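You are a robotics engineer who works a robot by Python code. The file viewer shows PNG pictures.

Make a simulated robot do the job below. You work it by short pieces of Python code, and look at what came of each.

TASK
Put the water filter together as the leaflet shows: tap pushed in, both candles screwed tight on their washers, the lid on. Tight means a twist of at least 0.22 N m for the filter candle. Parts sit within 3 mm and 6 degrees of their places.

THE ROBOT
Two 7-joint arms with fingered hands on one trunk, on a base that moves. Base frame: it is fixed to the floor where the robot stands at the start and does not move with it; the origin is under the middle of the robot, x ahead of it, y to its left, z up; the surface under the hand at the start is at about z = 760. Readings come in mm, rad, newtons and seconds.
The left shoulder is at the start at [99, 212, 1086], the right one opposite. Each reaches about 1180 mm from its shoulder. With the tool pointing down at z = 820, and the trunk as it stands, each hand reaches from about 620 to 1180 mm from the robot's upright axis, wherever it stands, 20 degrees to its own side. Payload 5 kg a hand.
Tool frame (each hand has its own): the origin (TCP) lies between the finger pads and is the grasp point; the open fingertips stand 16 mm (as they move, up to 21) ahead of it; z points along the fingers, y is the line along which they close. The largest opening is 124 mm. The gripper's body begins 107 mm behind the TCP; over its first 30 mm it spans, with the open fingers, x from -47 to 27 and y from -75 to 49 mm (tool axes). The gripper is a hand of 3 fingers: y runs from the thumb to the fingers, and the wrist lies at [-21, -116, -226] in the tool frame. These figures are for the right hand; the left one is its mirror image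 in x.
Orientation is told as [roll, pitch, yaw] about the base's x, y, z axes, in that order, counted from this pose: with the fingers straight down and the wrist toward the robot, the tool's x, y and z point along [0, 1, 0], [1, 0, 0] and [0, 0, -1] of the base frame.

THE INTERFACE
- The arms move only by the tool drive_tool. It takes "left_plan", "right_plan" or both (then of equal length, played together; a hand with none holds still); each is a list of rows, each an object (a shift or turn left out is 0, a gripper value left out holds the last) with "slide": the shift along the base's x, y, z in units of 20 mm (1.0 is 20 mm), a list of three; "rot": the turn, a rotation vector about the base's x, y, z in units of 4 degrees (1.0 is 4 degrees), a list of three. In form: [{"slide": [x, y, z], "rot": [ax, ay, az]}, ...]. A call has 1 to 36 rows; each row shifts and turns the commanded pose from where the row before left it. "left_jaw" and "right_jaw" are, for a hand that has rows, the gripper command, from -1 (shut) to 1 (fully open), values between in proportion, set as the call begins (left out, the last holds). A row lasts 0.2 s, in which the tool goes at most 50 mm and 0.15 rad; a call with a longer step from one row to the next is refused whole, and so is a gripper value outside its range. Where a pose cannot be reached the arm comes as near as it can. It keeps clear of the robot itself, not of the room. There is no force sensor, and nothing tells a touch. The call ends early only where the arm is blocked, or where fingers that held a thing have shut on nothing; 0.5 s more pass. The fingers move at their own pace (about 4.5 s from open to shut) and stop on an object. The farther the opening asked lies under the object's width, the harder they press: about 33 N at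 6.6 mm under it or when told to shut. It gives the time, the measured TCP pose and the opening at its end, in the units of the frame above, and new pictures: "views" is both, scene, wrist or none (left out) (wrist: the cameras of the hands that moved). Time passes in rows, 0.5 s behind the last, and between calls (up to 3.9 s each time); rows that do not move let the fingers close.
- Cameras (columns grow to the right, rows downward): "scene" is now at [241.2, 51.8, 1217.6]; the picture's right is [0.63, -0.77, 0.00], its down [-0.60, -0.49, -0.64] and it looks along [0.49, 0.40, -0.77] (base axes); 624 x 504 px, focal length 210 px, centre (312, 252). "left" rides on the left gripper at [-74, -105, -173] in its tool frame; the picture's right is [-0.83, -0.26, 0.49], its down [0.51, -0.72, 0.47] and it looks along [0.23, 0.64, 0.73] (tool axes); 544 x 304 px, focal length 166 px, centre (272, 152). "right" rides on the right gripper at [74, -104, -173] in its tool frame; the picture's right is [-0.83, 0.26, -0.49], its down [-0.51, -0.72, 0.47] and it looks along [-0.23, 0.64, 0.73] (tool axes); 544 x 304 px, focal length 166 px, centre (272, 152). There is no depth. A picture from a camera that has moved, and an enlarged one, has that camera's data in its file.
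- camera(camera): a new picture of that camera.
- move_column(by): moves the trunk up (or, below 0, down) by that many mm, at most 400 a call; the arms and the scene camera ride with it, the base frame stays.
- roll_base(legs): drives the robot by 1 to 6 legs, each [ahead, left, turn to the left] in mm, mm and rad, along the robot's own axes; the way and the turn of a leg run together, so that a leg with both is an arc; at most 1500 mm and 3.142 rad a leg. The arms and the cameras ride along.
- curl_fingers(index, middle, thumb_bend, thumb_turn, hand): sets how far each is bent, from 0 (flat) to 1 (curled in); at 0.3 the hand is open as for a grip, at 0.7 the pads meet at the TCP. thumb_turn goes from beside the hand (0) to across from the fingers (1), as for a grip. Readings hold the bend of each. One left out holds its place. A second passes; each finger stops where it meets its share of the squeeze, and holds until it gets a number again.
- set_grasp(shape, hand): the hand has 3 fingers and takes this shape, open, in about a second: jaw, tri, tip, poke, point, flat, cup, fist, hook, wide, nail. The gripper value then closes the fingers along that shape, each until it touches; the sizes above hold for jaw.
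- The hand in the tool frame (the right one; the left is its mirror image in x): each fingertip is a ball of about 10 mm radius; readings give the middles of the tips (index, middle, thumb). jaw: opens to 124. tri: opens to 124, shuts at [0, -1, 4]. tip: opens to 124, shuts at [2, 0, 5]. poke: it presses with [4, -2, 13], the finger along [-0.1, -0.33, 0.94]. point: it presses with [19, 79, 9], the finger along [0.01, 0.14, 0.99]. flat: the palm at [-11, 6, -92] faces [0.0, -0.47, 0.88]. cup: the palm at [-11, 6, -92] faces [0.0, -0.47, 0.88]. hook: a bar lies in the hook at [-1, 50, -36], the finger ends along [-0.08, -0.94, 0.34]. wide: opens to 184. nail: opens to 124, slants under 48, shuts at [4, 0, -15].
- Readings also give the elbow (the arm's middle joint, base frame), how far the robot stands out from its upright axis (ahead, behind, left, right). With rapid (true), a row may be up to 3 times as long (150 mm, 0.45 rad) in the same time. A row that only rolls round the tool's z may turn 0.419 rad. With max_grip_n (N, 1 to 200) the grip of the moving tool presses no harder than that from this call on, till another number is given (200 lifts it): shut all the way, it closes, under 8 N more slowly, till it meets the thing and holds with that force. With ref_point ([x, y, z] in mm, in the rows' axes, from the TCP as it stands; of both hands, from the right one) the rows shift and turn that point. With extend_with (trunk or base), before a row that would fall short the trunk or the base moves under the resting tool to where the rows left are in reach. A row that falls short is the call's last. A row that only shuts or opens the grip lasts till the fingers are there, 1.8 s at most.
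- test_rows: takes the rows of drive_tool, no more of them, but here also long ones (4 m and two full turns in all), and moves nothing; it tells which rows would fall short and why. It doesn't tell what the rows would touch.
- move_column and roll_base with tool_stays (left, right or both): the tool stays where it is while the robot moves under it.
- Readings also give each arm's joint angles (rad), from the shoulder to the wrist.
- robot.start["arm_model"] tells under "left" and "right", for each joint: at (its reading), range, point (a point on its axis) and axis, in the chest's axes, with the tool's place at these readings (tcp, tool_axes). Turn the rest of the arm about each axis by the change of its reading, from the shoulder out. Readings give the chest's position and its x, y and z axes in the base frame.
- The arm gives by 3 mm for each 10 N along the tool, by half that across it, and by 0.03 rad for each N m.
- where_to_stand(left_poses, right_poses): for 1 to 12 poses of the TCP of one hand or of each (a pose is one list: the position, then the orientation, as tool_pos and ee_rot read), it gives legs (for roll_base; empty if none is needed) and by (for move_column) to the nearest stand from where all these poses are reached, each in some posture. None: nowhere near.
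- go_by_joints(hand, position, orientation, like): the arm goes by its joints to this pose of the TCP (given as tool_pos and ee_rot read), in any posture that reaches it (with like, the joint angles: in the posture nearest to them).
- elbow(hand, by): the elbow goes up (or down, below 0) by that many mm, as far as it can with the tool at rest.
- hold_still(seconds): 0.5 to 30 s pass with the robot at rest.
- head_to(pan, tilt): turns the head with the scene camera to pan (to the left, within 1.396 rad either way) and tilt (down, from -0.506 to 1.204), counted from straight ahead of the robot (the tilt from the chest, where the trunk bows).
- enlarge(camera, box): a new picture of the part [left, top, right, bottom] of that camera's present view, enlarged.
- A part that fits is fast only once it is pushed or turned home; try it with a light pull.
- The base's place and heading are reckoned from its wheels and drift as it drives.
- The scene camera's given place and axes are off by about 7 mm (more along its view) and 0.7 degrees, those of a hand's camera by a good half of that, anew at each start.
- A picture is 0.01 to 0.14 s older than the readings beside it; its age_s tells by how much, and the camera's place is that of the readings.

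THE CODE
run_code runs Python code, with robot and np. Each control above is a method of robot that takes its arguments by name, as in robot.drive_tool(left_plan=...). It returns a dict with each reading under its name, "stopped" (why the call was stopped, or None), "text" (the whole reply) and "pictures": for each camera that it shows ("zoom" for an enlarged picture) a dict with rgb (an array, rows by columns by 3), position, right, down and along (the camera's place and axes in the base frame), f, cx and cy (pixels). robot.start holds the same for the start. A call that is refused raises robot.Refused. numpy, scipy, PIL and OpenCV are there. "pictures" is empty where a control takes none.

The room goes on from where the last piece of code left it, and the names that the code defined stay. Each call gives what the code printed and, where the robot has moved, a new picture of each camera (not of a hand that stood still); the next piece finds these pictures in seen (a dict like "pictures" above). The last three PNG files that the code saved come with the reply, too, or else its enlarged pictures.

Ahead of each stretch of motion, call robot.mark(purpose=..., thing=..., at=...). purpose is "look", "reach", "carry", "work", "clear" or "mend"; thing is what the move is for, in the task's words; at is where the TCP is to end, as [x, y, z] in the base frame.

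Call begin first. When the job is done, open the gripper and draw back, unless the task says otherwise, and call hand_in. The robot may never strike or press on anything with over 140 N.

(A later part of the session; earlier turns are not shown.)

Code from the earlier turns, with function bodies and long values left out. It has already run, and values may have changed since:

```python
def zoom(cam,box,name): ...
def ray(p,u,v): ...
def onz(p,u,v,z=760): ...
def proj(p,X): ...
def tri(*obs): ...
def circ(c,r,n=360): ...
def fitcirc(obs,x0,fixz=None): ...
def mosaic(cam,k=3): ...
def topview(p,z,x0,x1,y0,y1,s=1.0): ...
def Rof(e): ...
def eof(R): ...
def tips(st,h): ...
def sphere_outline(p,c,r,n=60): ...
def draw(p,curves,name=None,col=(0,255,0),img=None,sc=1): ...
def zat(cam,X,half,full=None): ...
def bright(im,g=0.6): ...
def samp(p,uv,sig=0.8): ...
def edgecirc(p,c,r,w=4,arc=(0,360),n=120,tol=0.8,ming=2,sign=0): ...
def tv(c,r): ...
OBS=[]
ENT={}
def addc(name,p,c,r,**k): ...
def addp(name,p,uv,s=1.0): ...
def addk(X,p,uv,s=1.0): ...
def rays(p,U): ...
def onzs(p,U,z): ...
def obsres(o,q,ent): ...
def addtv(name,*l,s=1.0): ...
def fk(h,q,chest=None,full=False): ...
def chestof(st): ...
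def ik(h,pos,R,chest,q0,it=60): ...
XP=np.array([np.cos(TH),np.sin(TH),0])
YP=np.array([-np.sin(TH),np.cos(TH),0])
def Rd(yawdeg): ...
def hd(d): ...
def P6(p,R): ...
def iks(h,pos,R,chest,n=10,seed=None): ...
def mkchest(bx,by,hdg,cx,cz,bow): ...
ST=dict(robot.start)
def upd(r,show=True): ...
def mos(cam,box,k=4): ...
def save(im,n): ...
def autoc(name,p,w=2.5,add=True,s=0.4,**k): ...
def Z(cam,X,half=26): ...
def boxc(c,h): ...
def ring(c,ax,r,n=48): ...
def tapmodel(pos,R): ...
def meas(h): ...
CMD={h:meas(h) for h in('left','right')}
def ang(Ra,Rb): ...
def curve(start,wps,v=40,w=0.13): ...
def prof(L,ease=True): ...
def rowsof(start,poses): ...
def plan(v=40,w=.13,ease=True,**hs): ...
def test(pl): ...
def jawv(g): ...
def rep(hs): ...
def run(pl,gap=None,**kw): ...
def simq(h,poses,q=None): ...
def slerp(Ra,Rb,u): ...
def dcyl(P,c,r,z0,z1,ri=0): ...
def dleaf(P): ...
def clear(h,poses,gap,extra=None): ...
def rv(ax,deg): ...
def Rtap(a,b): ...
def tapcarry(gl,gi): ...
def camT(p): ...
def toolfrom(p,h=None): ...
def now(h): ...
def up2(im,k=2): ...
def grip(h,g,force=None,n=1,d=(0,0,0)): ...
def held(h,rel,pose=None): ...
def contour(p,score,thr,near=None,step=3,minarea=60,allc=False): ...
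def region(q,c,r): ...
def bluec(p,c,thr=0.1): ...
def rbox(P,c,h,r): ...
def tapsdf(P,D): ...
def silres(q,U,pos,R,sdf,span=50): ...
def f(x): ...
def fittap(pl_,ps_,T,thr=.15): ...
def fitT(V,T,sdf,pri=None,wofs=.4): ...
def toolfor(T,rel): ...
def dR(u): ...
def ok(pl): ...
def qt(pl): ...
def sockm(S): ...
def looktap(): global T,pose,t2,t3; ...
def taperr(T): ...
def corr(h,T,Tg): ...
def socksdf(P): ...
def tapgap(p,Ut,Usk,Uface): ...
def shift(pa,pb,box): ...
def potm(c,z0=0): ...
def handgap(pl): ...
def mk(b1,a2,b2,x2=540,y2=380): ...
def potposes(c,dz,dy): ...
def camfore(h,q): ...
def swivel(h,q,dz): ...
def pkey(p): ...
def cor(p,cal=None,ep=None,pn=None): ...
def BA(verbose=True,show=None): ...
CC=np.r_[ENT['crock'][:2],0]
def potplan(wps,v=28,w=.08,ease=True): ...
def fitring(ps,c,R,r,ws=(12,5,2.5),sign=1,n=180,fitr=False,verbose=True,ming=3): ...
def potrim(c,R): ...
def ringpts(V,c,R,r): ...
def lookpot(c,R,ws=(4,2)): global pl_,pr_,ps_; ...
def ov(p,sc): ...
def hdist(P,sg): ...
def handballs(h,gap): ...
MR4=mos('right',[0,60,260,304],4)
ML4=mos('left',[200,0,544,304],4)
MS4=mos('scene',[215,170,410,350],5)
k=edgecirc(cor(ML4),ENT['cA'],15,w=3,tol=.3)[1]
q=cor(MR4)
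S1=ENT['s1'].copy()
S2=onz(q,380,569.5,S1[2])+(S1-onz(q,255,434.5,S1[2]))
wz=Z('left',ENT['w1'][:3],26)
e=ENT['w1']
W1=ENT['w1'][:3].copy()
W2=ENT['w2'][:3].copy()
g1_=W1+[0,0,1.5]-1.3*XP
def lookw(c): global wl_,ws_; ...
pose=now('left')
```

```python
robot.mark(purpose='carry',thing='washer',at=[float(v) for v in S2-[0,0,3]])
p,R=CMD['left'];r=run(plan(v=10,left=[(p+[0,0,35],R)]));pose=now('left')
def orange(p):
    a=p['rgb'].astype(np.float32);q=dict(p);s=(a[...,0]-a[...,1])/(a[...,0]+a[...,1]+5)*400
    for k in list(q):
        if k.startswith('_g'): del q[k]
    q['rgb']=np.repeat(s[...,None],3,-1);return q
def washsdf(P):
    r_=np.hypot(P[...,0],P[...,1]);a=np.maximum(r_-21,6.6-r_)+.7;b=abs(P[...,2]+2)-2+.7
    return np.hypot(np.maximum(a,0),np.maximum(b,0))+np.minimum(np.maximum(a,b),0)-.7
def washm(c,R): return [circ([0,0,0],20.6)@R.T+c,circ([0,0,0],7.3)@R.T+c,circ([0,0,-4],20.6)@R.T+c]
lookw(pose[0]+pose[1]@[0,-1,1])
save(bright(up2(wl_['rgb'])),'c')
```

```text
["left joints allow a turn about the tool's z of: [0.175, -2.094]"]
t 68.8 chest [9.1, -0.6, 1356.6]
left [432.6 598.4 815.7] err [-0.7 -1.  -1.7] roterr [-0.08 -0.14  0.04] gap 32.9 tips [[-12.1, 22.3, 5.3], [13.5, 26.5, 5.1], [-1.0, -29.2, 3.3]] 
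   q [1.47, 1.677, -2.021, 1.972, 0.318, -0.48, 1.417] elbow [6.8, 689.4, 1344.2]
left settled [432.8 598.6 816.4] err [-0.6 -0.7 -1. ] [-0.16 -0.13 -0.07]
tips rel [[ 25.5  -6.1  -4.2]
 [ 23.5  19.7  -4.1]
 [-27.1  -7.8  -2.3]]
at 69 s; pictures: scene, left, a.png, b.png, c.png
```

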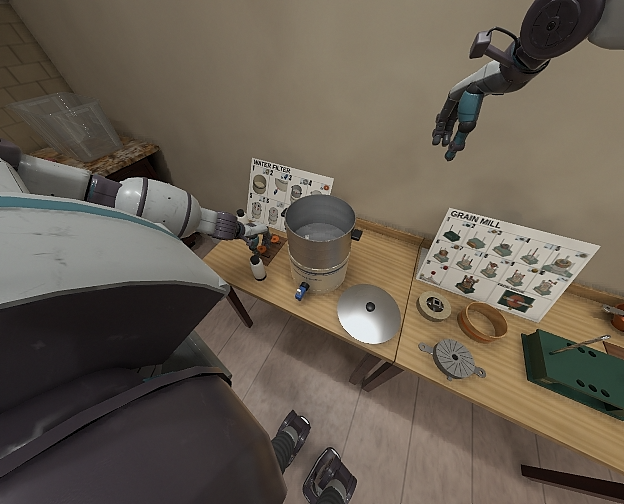

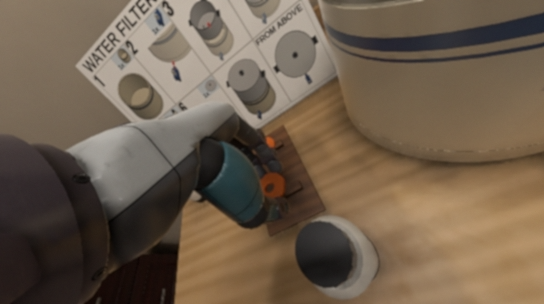

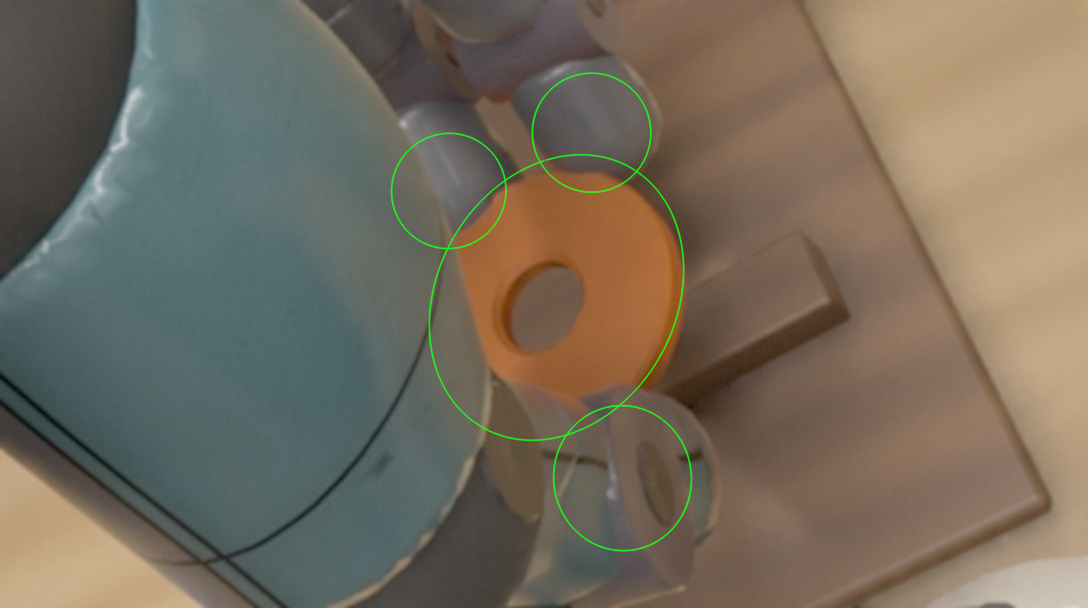

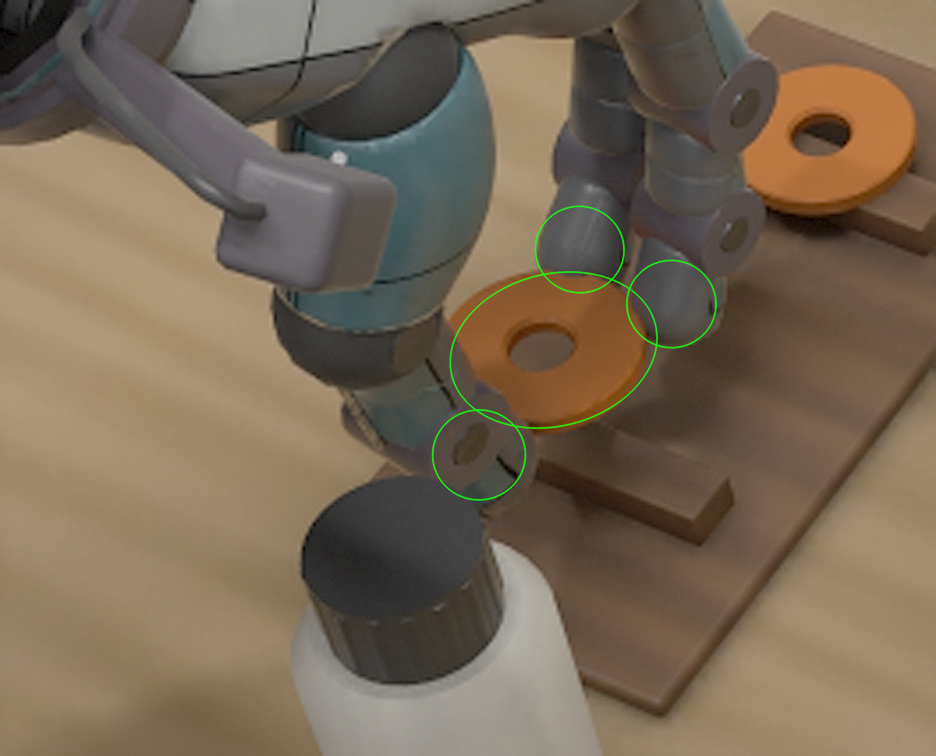

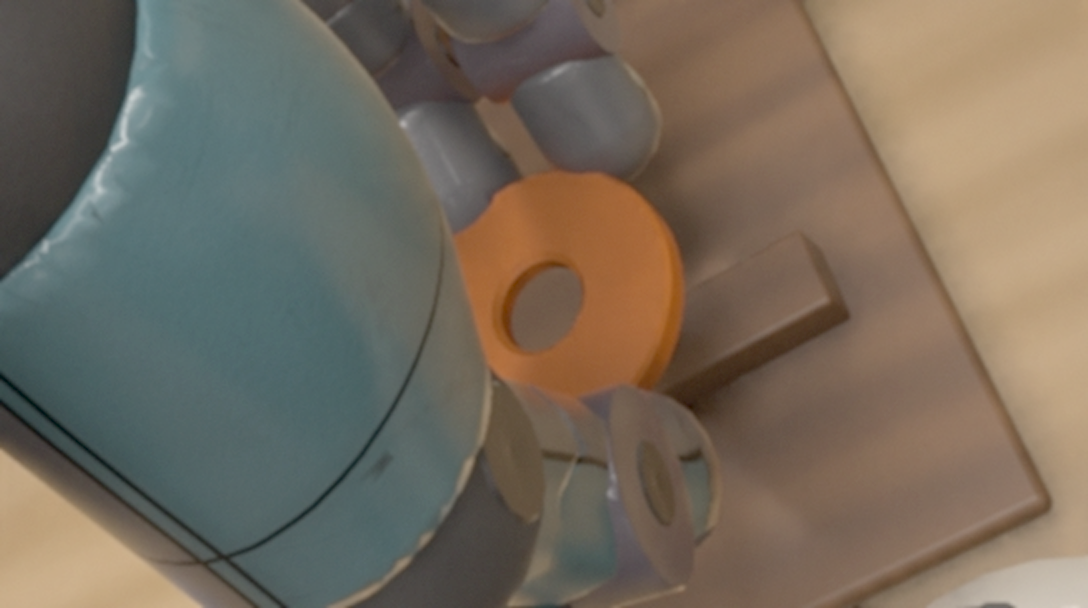

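```python
wc=tri((cor(wl_),539/2,305/2),(cor(ws_),541/1.5,345/1.5));wrel=pose[1].T@(wc[0]-pose[0]);print(wc,wrel)
def onplane(q,uv,pose,ax,val):
    o,d=ray(q,*uv);o=pose[1].T@(o-pose[0]);d=pose[1].T@d;return (o+d*(val-o[ax])/d[ax]).round(1)
print('joints',onplane(cor(ws_),(735/1.5,232/1.5),pose,0,-23),onplane(cor(ws_),(745/1.5,105/1.5),pose,0,-24))
def wcarry(S,yaw,mid):
    R=Rd(yaw);g=S+[0,0,4+7]-R@wrel;p=CMD['left'][0]
    return [(mid,Rd(0)),(np.array([(mid[0]+g[0])/2,455,1118]),Rd(0)),(g+[0,8,110],R),(g,R)]
wps=wcarry(S2,6,np.array([448,570,1060.]));pl=plan(v=36,left=wps);clear('left',pl['left'],36);print(len(pl['left']));tq=qt({'left':pl['left']+[(wps[-1][0]-[0,0,16],wps[-1][1])]});print(tq)
def lookin(S):
    global pose,wl_,wr_
    pose=now('left');wl_=Z('left',S,48);wr_=Z('right',S,46)
    save(bright(draw(cor(wl_),[S],sc=2),.75),'a');save(bright(draw(cor(wr_),[S],sc=2),.75),'b')
if 'every' in tq: r=run(pl);lookin(S2)
```

```text
(array([429.606, 599.424, 817.543]), [0.3, 0.3]) [ 1.54  -2.893 -1.121]
joints [-23.   34.  -10.5] [-24.   44.4 -38.7]
left clearance {'crock': (19, 'row', 19, 'ball', 0), 'cA': (33, 'row', 0, 'ball', 4), 'pot': (10, 'row', 19, 'ball', 9), 'table': (60, 'row', 0, 'ball', 0)}
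20
every row is in reach
["left joints allow a turn about the tool's z of: [4.014, -1.745]"]
t 73.5 chest [7.1, -0.6, 1357.5]
left [546.6 312.  961.7] err [ 0.5 -1.7 -1.2] roterr [ 0.08 -0.22 -0.1 ] gap 32.5 tips [[-12.1, 22.4, 4.6], [12.4, 26.6, 5.4], [-0.5, -30.1, 3.6]] 
   q [1.321, 1.314, -1.475, 2.288, 0.595, -1.136, 1.309] elbow [167.0, 667.8, 1281.9]
left settled [546.4 311.5 962.8] err [ 0.4 -2.2 -0.1] [ 0.12 -0.24 -0.17]
at 73 s; pictures: scene, left, a.png, b.png
```

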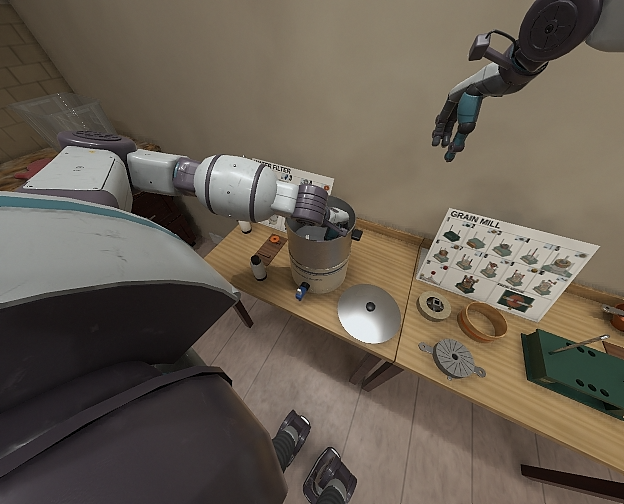

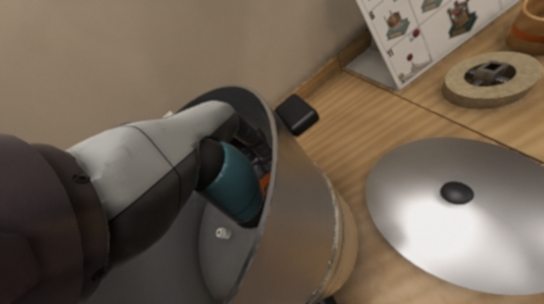

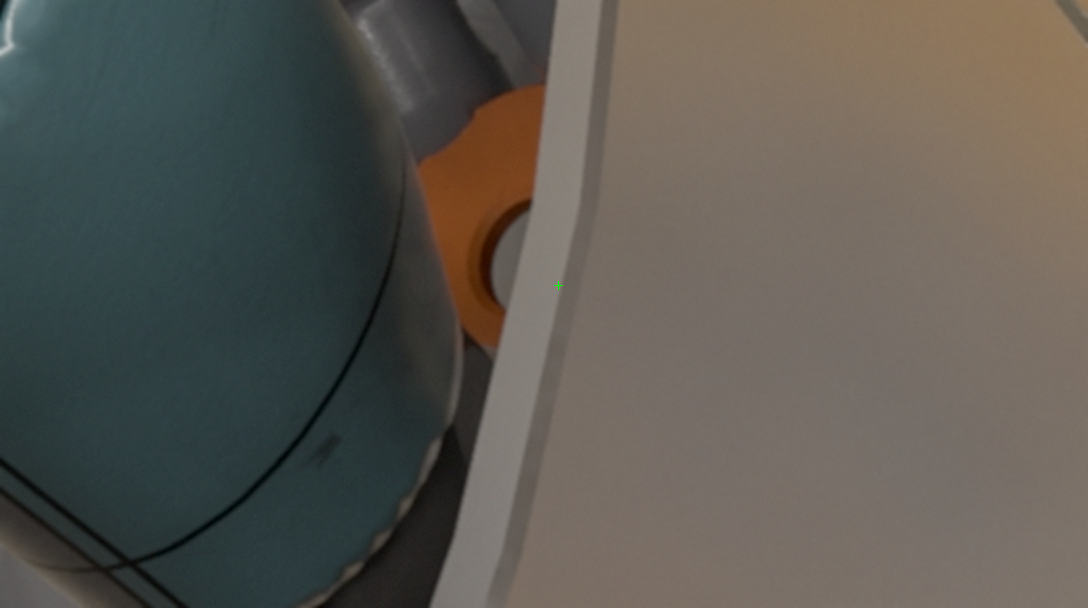

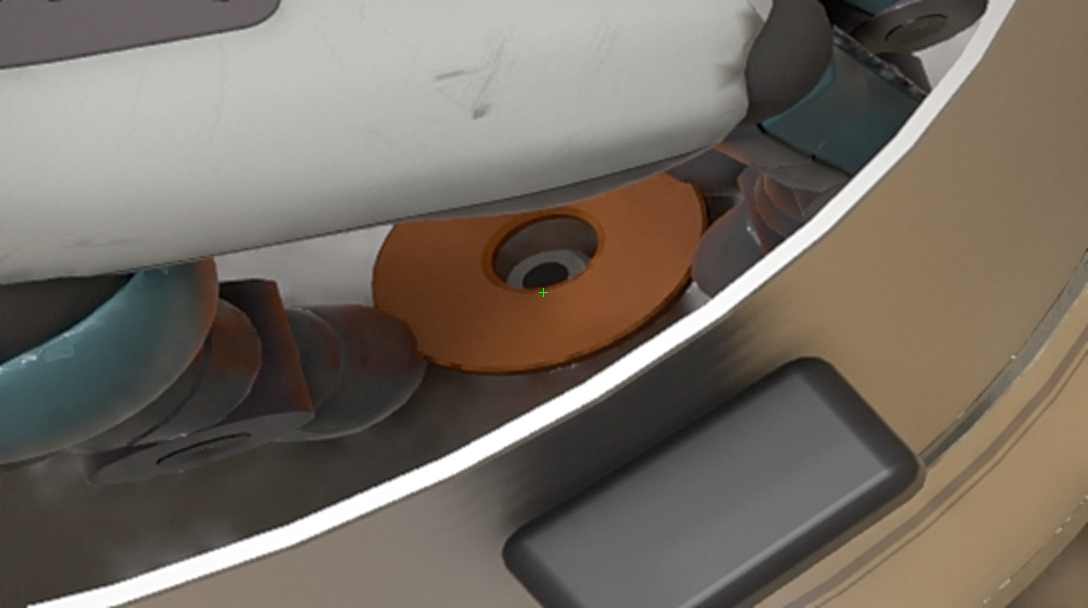

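```python
q=cor(wr_);a=onz(q,547/2,276/2,953);b=onz(q,544/2,250/2,963.5);print(a,b,'washer-stud',b-a)
MR5=mos('right',[0,100,240,304],3);autoc('pot1',MR5,w=4,sign=1,add=False);autoc('lid',MR5,w=5,add=False)
sp=Z('scene',CC+[0,0,1040],50);autoc('pot1',sp,w=3,sign=1,add=False);save(sp,'c')
s1z=Z('left',S1,30);save(draw(cor(s1z),[S1]),'a')
```

```text
[544.23 317.68 953.  ] [546.348 318.704 963.5  ] washer-stud [ 2.119  1.024 10.5  ]
pot1 right 70 [531.2 365.8 109.7] 0.18
lid right 62 [503.5 107.1 114.9] 0.26
pot1 scene 64 [530.8 363.1 109.4] 0.14
at 73 s; pictures: c.png, a.png
```

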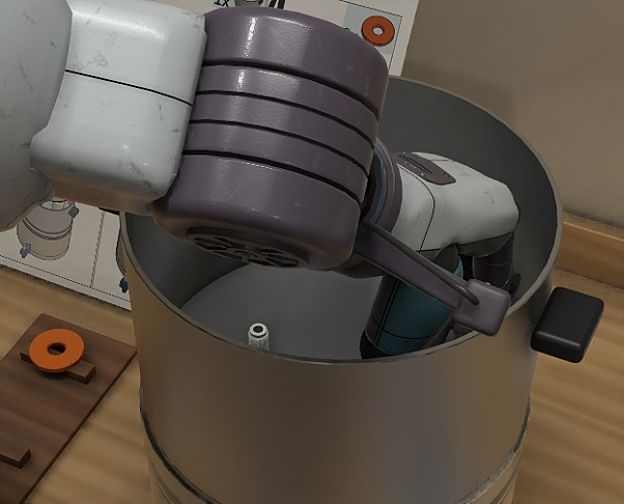

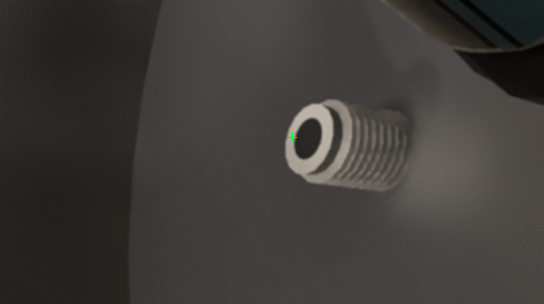

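```python
q=cor(s1z);top=onz(q,310,139,953)
for z in(938,936,934,932): print(z,proj(q,circ([top[0],top[1],z],5.7))[:,0].max().round(),end=';')
print('tip r',np.linalg.norm(onz(q,318,103,953)-top),'body',np.linalg.norm(onz(q,332,100,950)[:2]-top[:2]))
p,R=CMD['left'];r=run({'left':[(p+[-1.6,-.8,-2],R),(p+[-2.1,-1,-5],R)]});lookin(S2)
```

```text
938 404.0;936 413.0;934 421.0;932 430.0;tip r 5.129329795672639 body 5.933494745092674
["left joints allow a turn about the tool's z of: [4.189, -1.745]"]
t 74.2 chest [7.5, -0.4, 1357.6]
left [546.  312.1 957.2] err [ 2.  -0.6 -0.7] roterr [ 0.08 -0.22 -0.1 ] gap 32.4 tips [[-12.1, 22.4, 4.6], [13.3, 24.9, 5.6], [-0.7, -30.3, 4.4]] 
   q [1.311, 1.314, -1.477, 2.288, 0.581, -1.134, 1.316] elbow [166.6, 667.2, 1286.6]
left settled [544.6 310.9 957.4] err [ 0.7 -1.8 -0.5] [ 0.1  -0.15 -0.16]
at 74 s; pictures: scene, left, a.png, b.png
```

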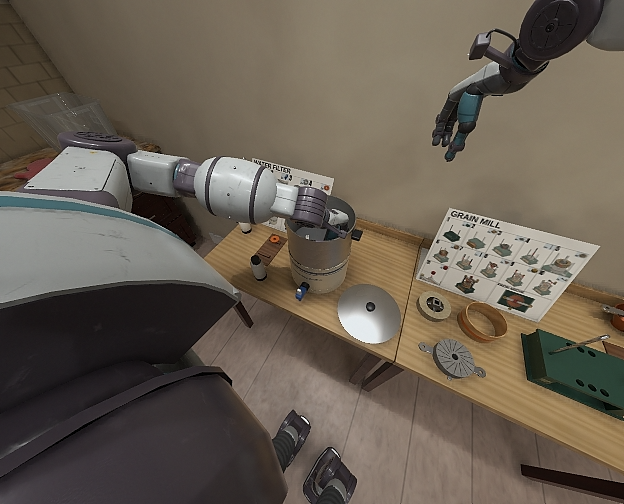

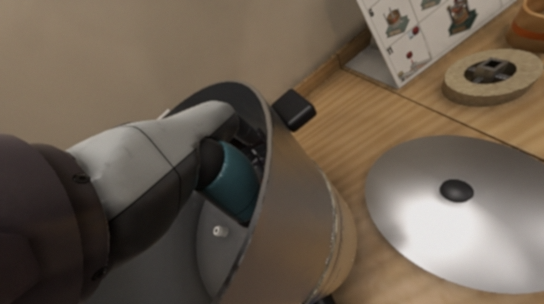

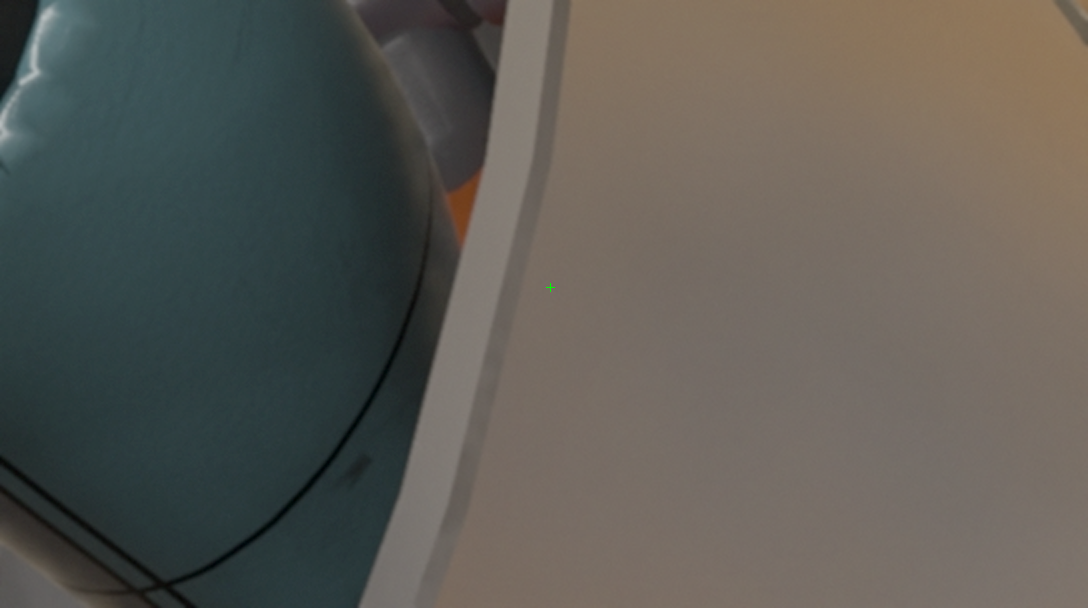

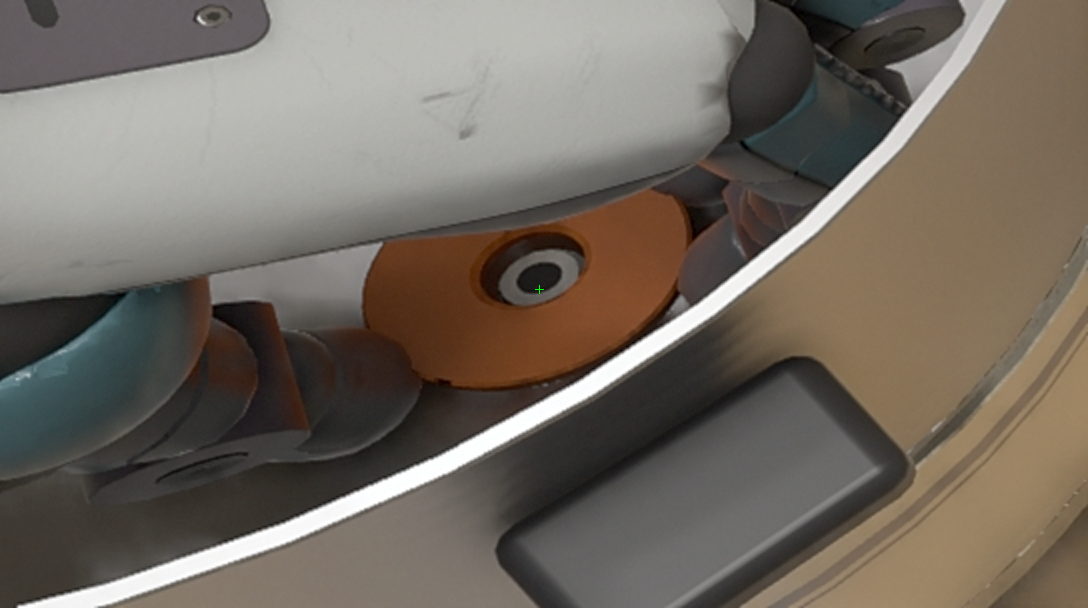

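```python
q=cor(wr_);d=onz(q,531/2,268/2,958.5)-onz(q,539/2,277/2,953);print(d)
p,R=CMD['left'];p=p-[d[0],d[1],0];r=run({'left':[(p-[0,0,z],R) for z in(1.5,4,7)]});lookin(S2)
```

```text
[0.19  0.161 5.5  ]
["left joints allow a turn about the tool's z of: [4.189, -1.745]"]
t 75.2 chest [7.4, -0.5, 1357.6]
left [544.3 312.1 950.9] err [ 0.5 -0.4  0. ] roterr [ 0.08 -0.22 -0.1 ] gap 33.2 tips [[-12.1, 22.4, 4.6], [13.3, 24.9, 5.6], [-1.2, -29.3, 3.1]] 
   q [1.3, 1.309, -1.48, 2.283, 0.565, -1.127, 1.325] elbow [167.0, 663.5, 1281.9]
left settled [544.  310.4 951.6] err [ 0.2 -2.2  0.7] [ 0.1  -0.24 -0.02]
at 75 s; pictures: scene, left, a.png, b.png
```

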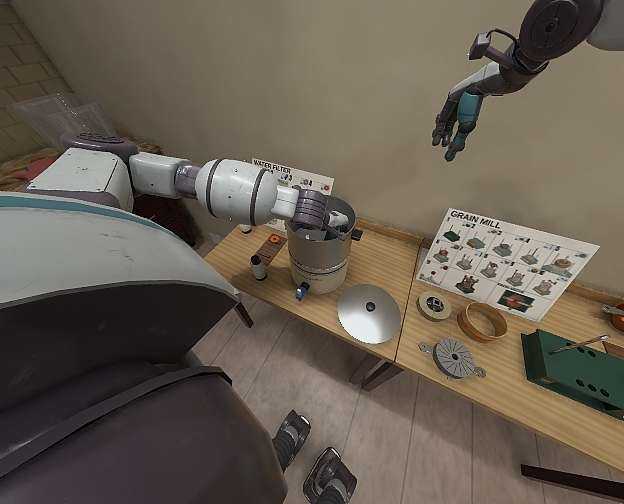

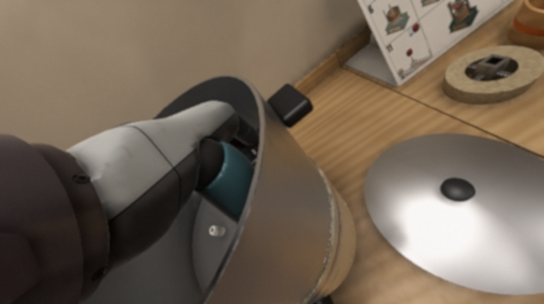

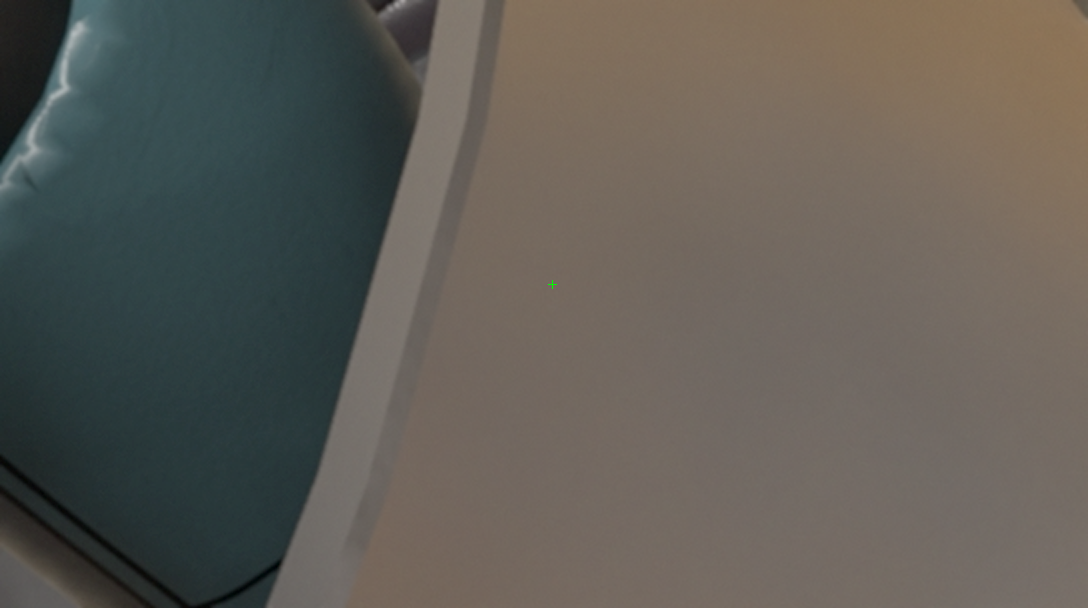

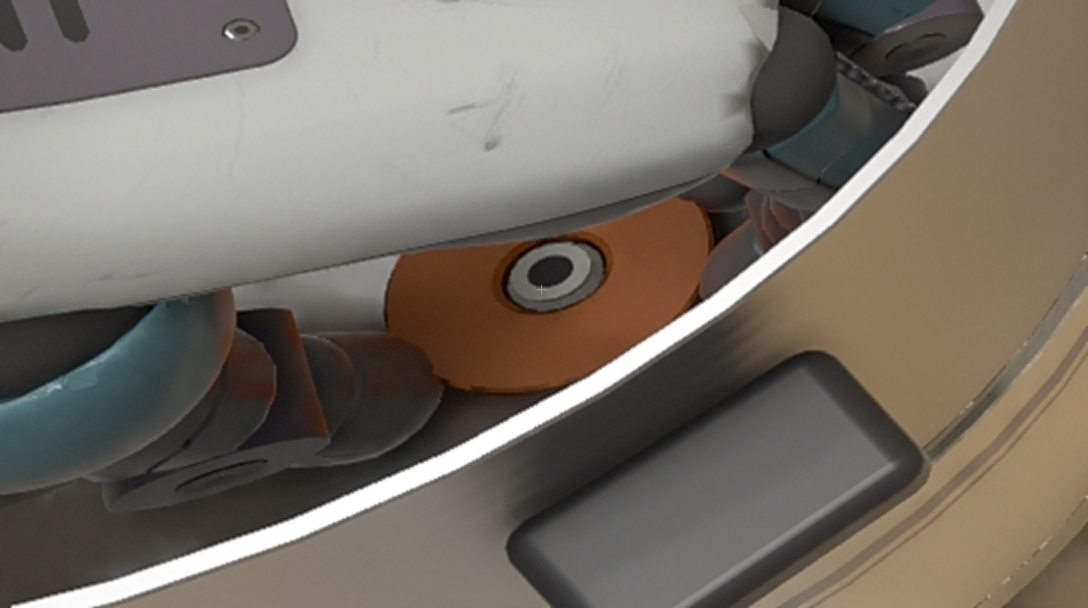

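```python
robot.mark(purpose='clear',thing='washer',at=[float(v) for v in CMD['left'][0]+[0,0,150]])
r=grip('left',47,n=3,d=(0,0,-1))
p,R=CMD['left'];g2_=W2+[0,0,2.2]+1.0*XP-.5*YP
wps=[(p+[-2,8,125],R),(np.array([522,450,1120]),Rd(0)),(np.array([515,595,1050]),Rd(4)),(g2_+[0,0,40],Rd(10))]
pl=plan(left=wps);clear('left',pl['left'],50);clear('left',[(g2_,Rd(10))],54);tq=qt({'left':pl['left']+[(g2_,Rd(10))]});print(tq)
if 'every' in tq:
    robot.mark(purpose='reach',thing='washer',at=[float(v) for v in g2_])
    r=run(pl,gap={'left':52});pose=now('left');wl_=Z('left',W2,50);wr_=Z('right',S2,40)
    save(bright(draw(cor(wl_),[circ(W2,20.8)],sc=2)),'a');save(bright(up2(wr_['rgb']),.8),'b');autoc('w2',wl_,w=4,add=False)
```

```text
["left joints allow a turn about the tool's z of: [4.189, -1.745]"]
t 76.4 chest [7.3, -0.6, 1357.6]
left [543.9 311.6 949.9] err [ 0.1 -0.9  0. ] roterr [ 0.07 -0.11 -0.1 ] gap 50.3 tips [[-11.8, 31.6, 5.1], [11.5, 35.1, 5.1], [-1.3, -37.6, 3.0]] 
   q [1.299, 1.311, -1.48, 2.283, 0.567, -1.126, 1.323] elbow [167.0, 663.5, 1281.9]
left clearance {'crock': (25, 'row', 0, 'ball', 0), 'pot': (9, 'row', 0, 'ball', 9), 'table': (49, 'row', 18, 'ball', 0), 'leaf': (52, 'row', 18, 'ball', 1)}
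left clearance {'pot': (59, 'row', 0, 'ball', 17), 'table': (9, 'row', 0, 'ball', 0), 'leaf': (31, 'row', 0, 'ball', 1)}
every row is in reach
["left joints allow a turn about the tool's z of: [0.0, -2.443]"]
t 80.7 chest [8.4, -0.2, 1356.7]
left [527.1 627.5 823.8] err [-0.7  0.7  0. ] roterr [-0.21 -0.15 -0.2 ] gap 52.4 tips [[-12.9, 35.8, 5.3], [11.5, 35.1, 5.1], [-0.2, -37.3, 3.5]] 
   q [1.227, 1.546, -1.669, 1.765, 0.691, -0.407, 1.037] elbow [65.5, 690.8, 1322.1]
left settled [527.1 626.4 824. ] err [-0.7 -0.4  0.3] [-0.23  0.01 -0.23]
w2 left 95 [527.2 625.8  20.9] 0.13
at 81 s; pictures: scene, left, a.png, b.png
```

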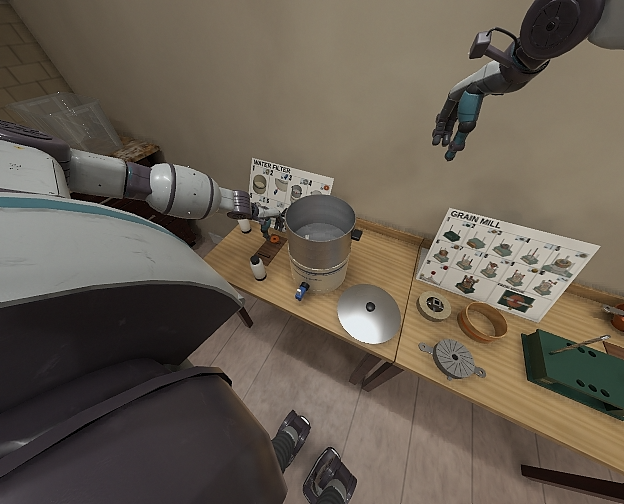

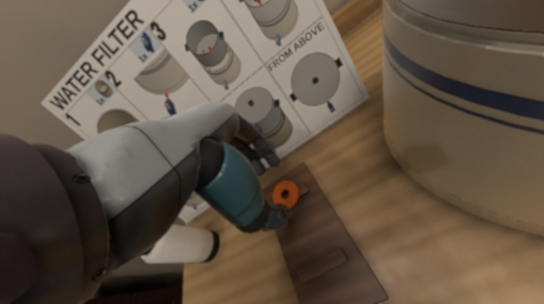

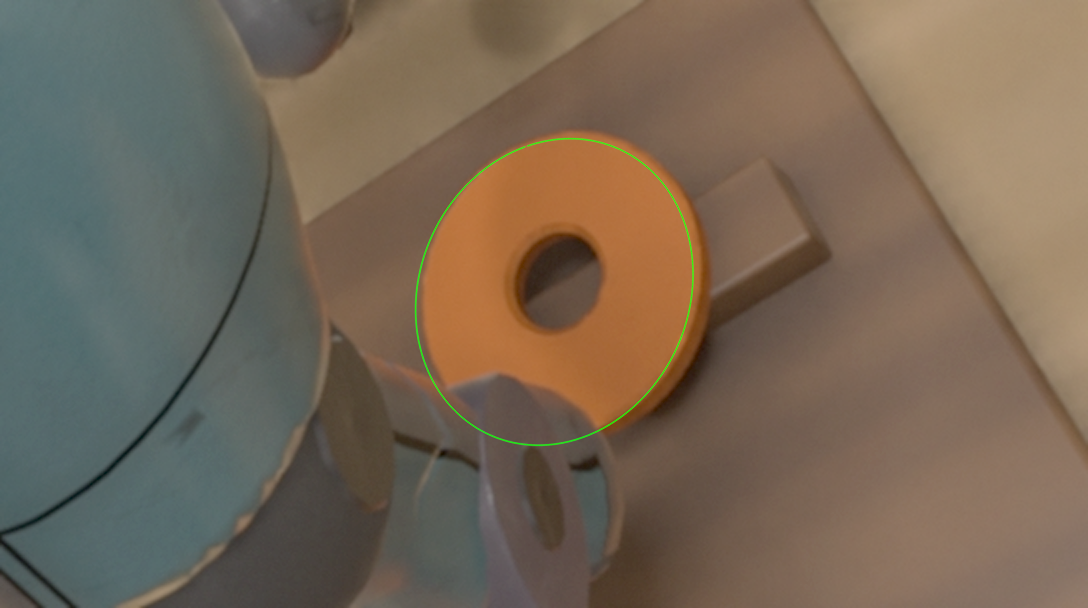

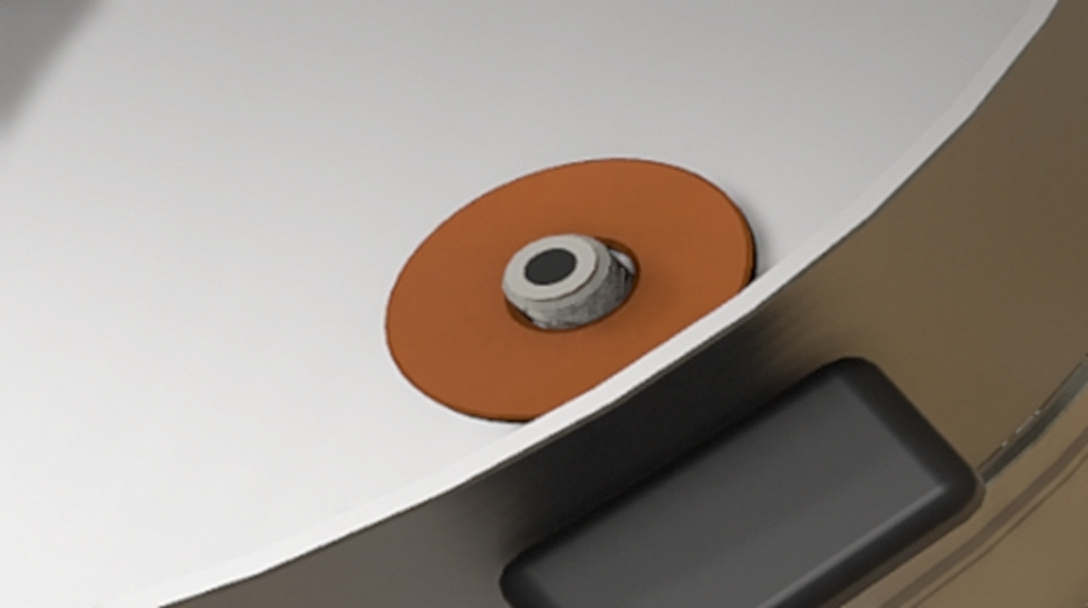

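```python
q=cor(wr_);top=onz(q,551/2,266/2,953)
for z in(938,940,942,945): print(z,edgecirc(q,[top[0],top[1],z],20.8,w=2.5,arc=(30,200),tol=.3)[1:][0]-[top[0],top[1],0])
g2_=np.array([527.2,626.2,783.6])+1.0*XP-.5*YP
r=run(plan(v=16,left=[(g2_,Rd(10))]));r=grip('left',0,7,n=5);pose=now('left');lookw(W2)
```

```text
938 [-0.193  0.794 21.018]
940 [ 0.037  0.089 20.933]
942 [ 0.307 -0.635 20.871]
945 [ 0.691 -1.689 20.754]
["left joints allow a turn about the tool's z of: [0.0, -2.618]"]
t 82.0 chest [8.4, -0.2, 1356.7]
left [529.  626.5 782.6] err [ 0.7  0.5 -1. ] roterr [-0.21 -0.15 -0.2 ] gap 52.4 tips [[-12.9, 35.8, 5.3], [11.5, 35.1, 5.1], [-0.2, -37.3, 3.5]] 
   q [1.168, 1.489, -1.674, 1.703, 0.56, -0.367, 1.169] elbow [85.9, 683.7, 1305.5]
["left joints allow a turn about the tool's z of: [0.0, -2.618]"]
t 85.3 chest [8.4, -0.3, 1356.7]
left [529.2 626.  784.9] err [0.9 0.  1.3] roterr [-0.2  -0.21 -0.15] gap 17.0 tips [[-13.4, 7.8, 5.6], [12.1, 19.6, 3.6], [-1.0, -20.4, 3.2]] 
   q [1.169, 1.489, -1.672, 1.703, 0.56, -0.368, 1.171] elbow [85.9, 683.7, 1305.5]
left settled [529.3 625.7 785.2] err [ 1.  -0.2  1.6] [-0.27 -0.12 -0.14]
tips rel [[ 12.5 -13.2  -1.9]
 [ 19.8  14.   -0. ]
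 [-17.4  -5.8   0.4]]
at 85 s; pictures: scene, left, a.png, b.png
```

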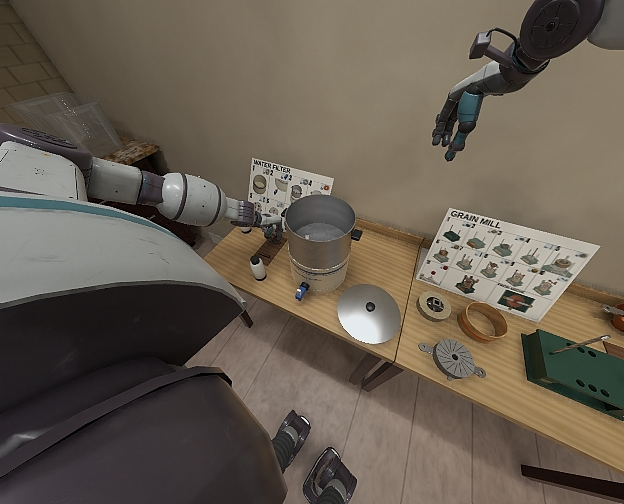

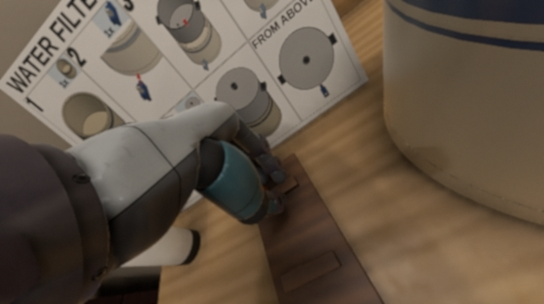

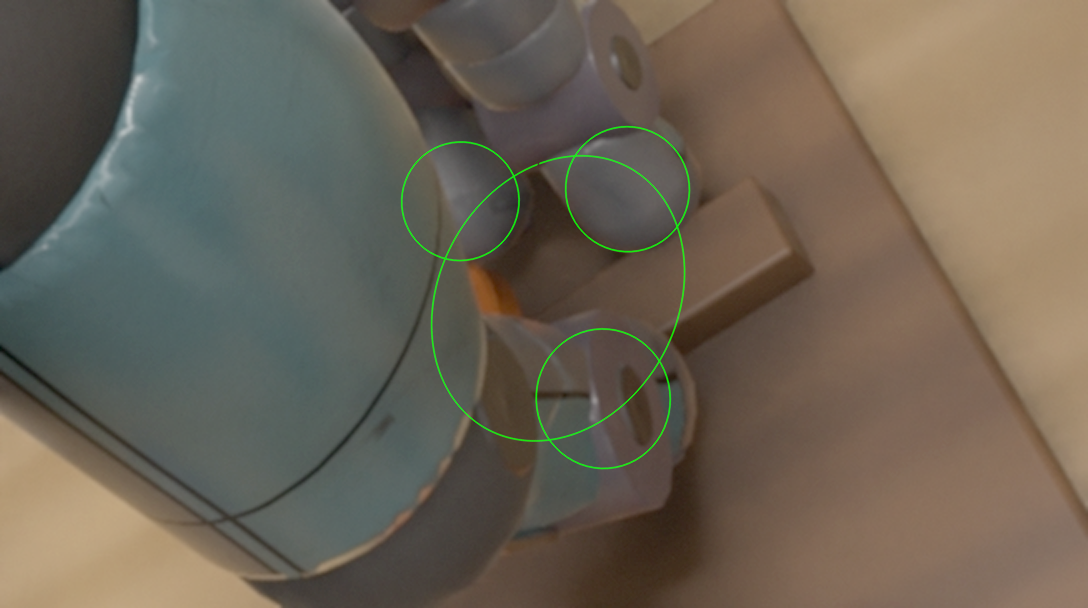

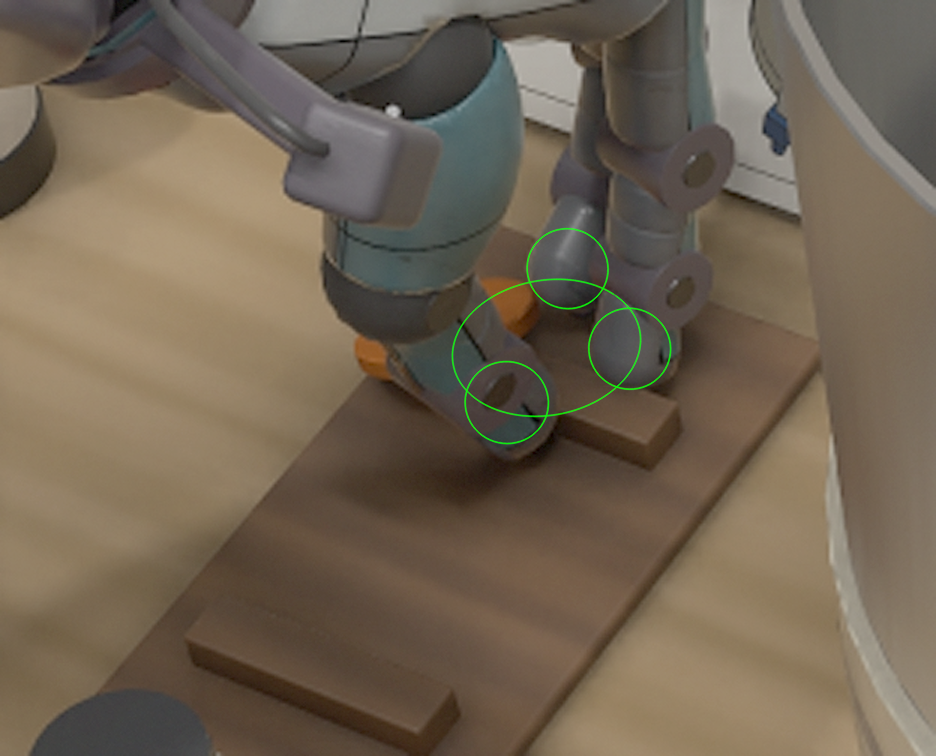

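```python
p,R=CMD['left'];robot.mark(purpose='mend',thing='washer',at=[float(v) for v in p+28*YP+[0,0,45]])
r=run(plan(v=16,left=[(p+[0,0,22]+3*YP,R),(p+[0,0,45]+28*YP,R)]),gap={'left':56});pose=now('left')
c0=W2+30*YP-[0,0,8];wl_=Z('left',c0,55);ws_=Z('scene',c0,20)
save(bright(up2(wl_['rgb'])),'a');save(bright(up2(ws_['rgb'],1.5)),'b')
```

```text
["left joints allow a turn about the tool's z of: [0.0, -2.618]"]
t 86.8 chest [8.3, -0.3, 1356.7]
left [521.6 652.1 826.4] err [ 0.1 -1.  -2.2] roterr [-0.21 -0.15 -0.2 ] gap 57.7 tips [[-12.2, 37.3, 4.9], [11.8, 39.3, 5.1], [0.2, -41.6, 3.3]] 
   q [1.204, 1.564, -1.646, 1.724, 0.782, -0.365, 0.935] elbow [57.9, 688.2, 1329.7]
left settled [522.8 651.6 826.5] err [ 1.3 -1.5 -2.1] [-0.27 -0.08 -0.3 ]
at 87 s; pictures: scene, left, a.png, b.png
```

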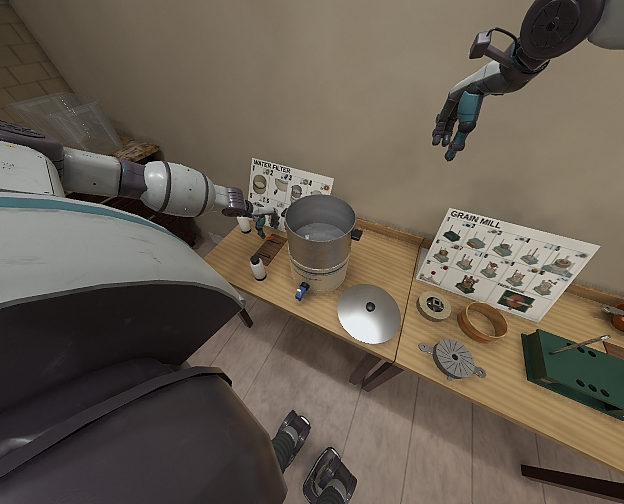

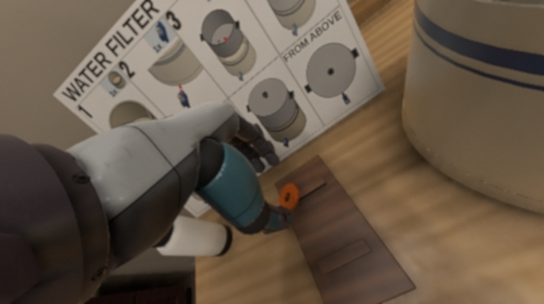

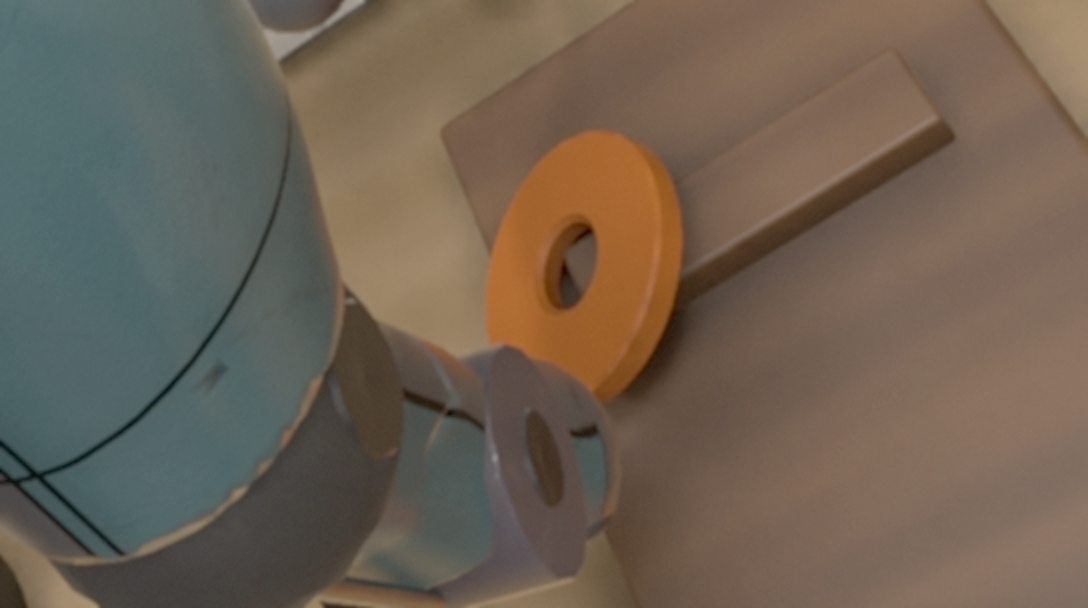

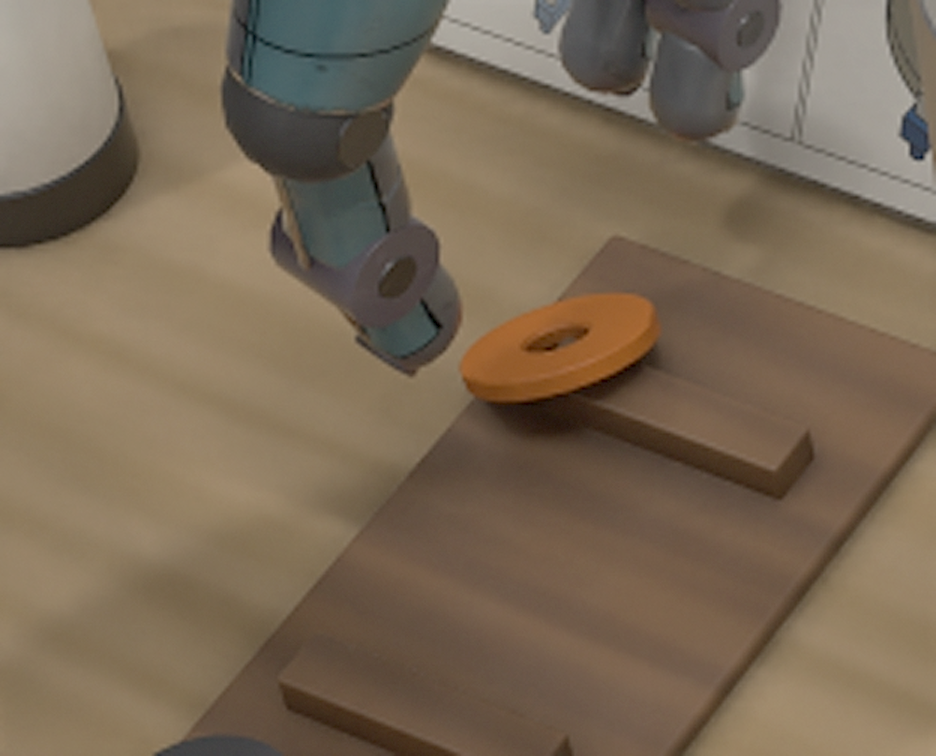

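```python
Ul=np.array([(600,128),(650,148),(678,200),(683,250),(672,320),(640,375),(610,401),(488,335),(487,290),(497,230),(530,175),(565,140),(563,258),(588,230),(596,255),(585,293),(565,308)])/2
Us=np.array([(459,365),(480,335),(530,308),(600,293),(645,297),(660,325),(645,355),(600,380),(540,398),(490,402),(466,388)])/1.5
c0=tri((cor(wl_),567/2,262/2),(cor(ws_),556/1.5,338/1.5));print(c0)
Tw=fitT([(cor(ws_),Us),(cor(wl_),Ul)],(c0[0],rv(XP,-25)),washsdf,pri=lambda p,R:[R[:,0]@YP*.1],wofs=.8)
n=Tw[1][:,2];print(Tw[0],n,'tilt',np.degrees(np.arccos(n[2])),'toward',np.degrees(np.arctan2(n[1],n[0])))
print('bar corners',tri((cor(wl_),893/2,49/2),(cor(ws_),808/1.5,428/1.5)),tri((cor(wl_),940/2,117/2),(cor(ws_),777/1.5,472/1.5)),tri((cor(wl_),957/2,137/2),(cor(ws_),781/1.5,498/1.5)),'board',tri((cor(wl_),440/2,130/2),(cor(ws_),613/1.5,235/1.5)))
save(np.hstack([bright(draw(cor(wl_),washm(*Tw),sc=2))[:,300:900],bright(draw(cor(ws_),washm(*Tw),sc=1.5))[50:658,300:900]]),'a')
```

```text
(array([517.171, 648.183, 784.608]), [1.0, 1.0])
fit med 0.18 2nd view offset [ 1.2 -1.2 -0.8] sd [  0.8   1.2   1.5  64.   10.3 530.7]
[517.805 650.425 781.968] [0.137 0.393 0.909] tilt 24.620855274464137 toward 70.74318473589268
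bar corners (array([535.146, 594.153, 779.288]), [0.4, 0.4]) (array([523.424, 591.203, 778.119]), [0.5, 0.5]) (array([522.908, 590.851, 770.79 ]), [0.5, 0.5]) board (array([551.677, 671.29 , 772.664]), [0.4, 0.4])
at 87 s; pictures: a.png
```

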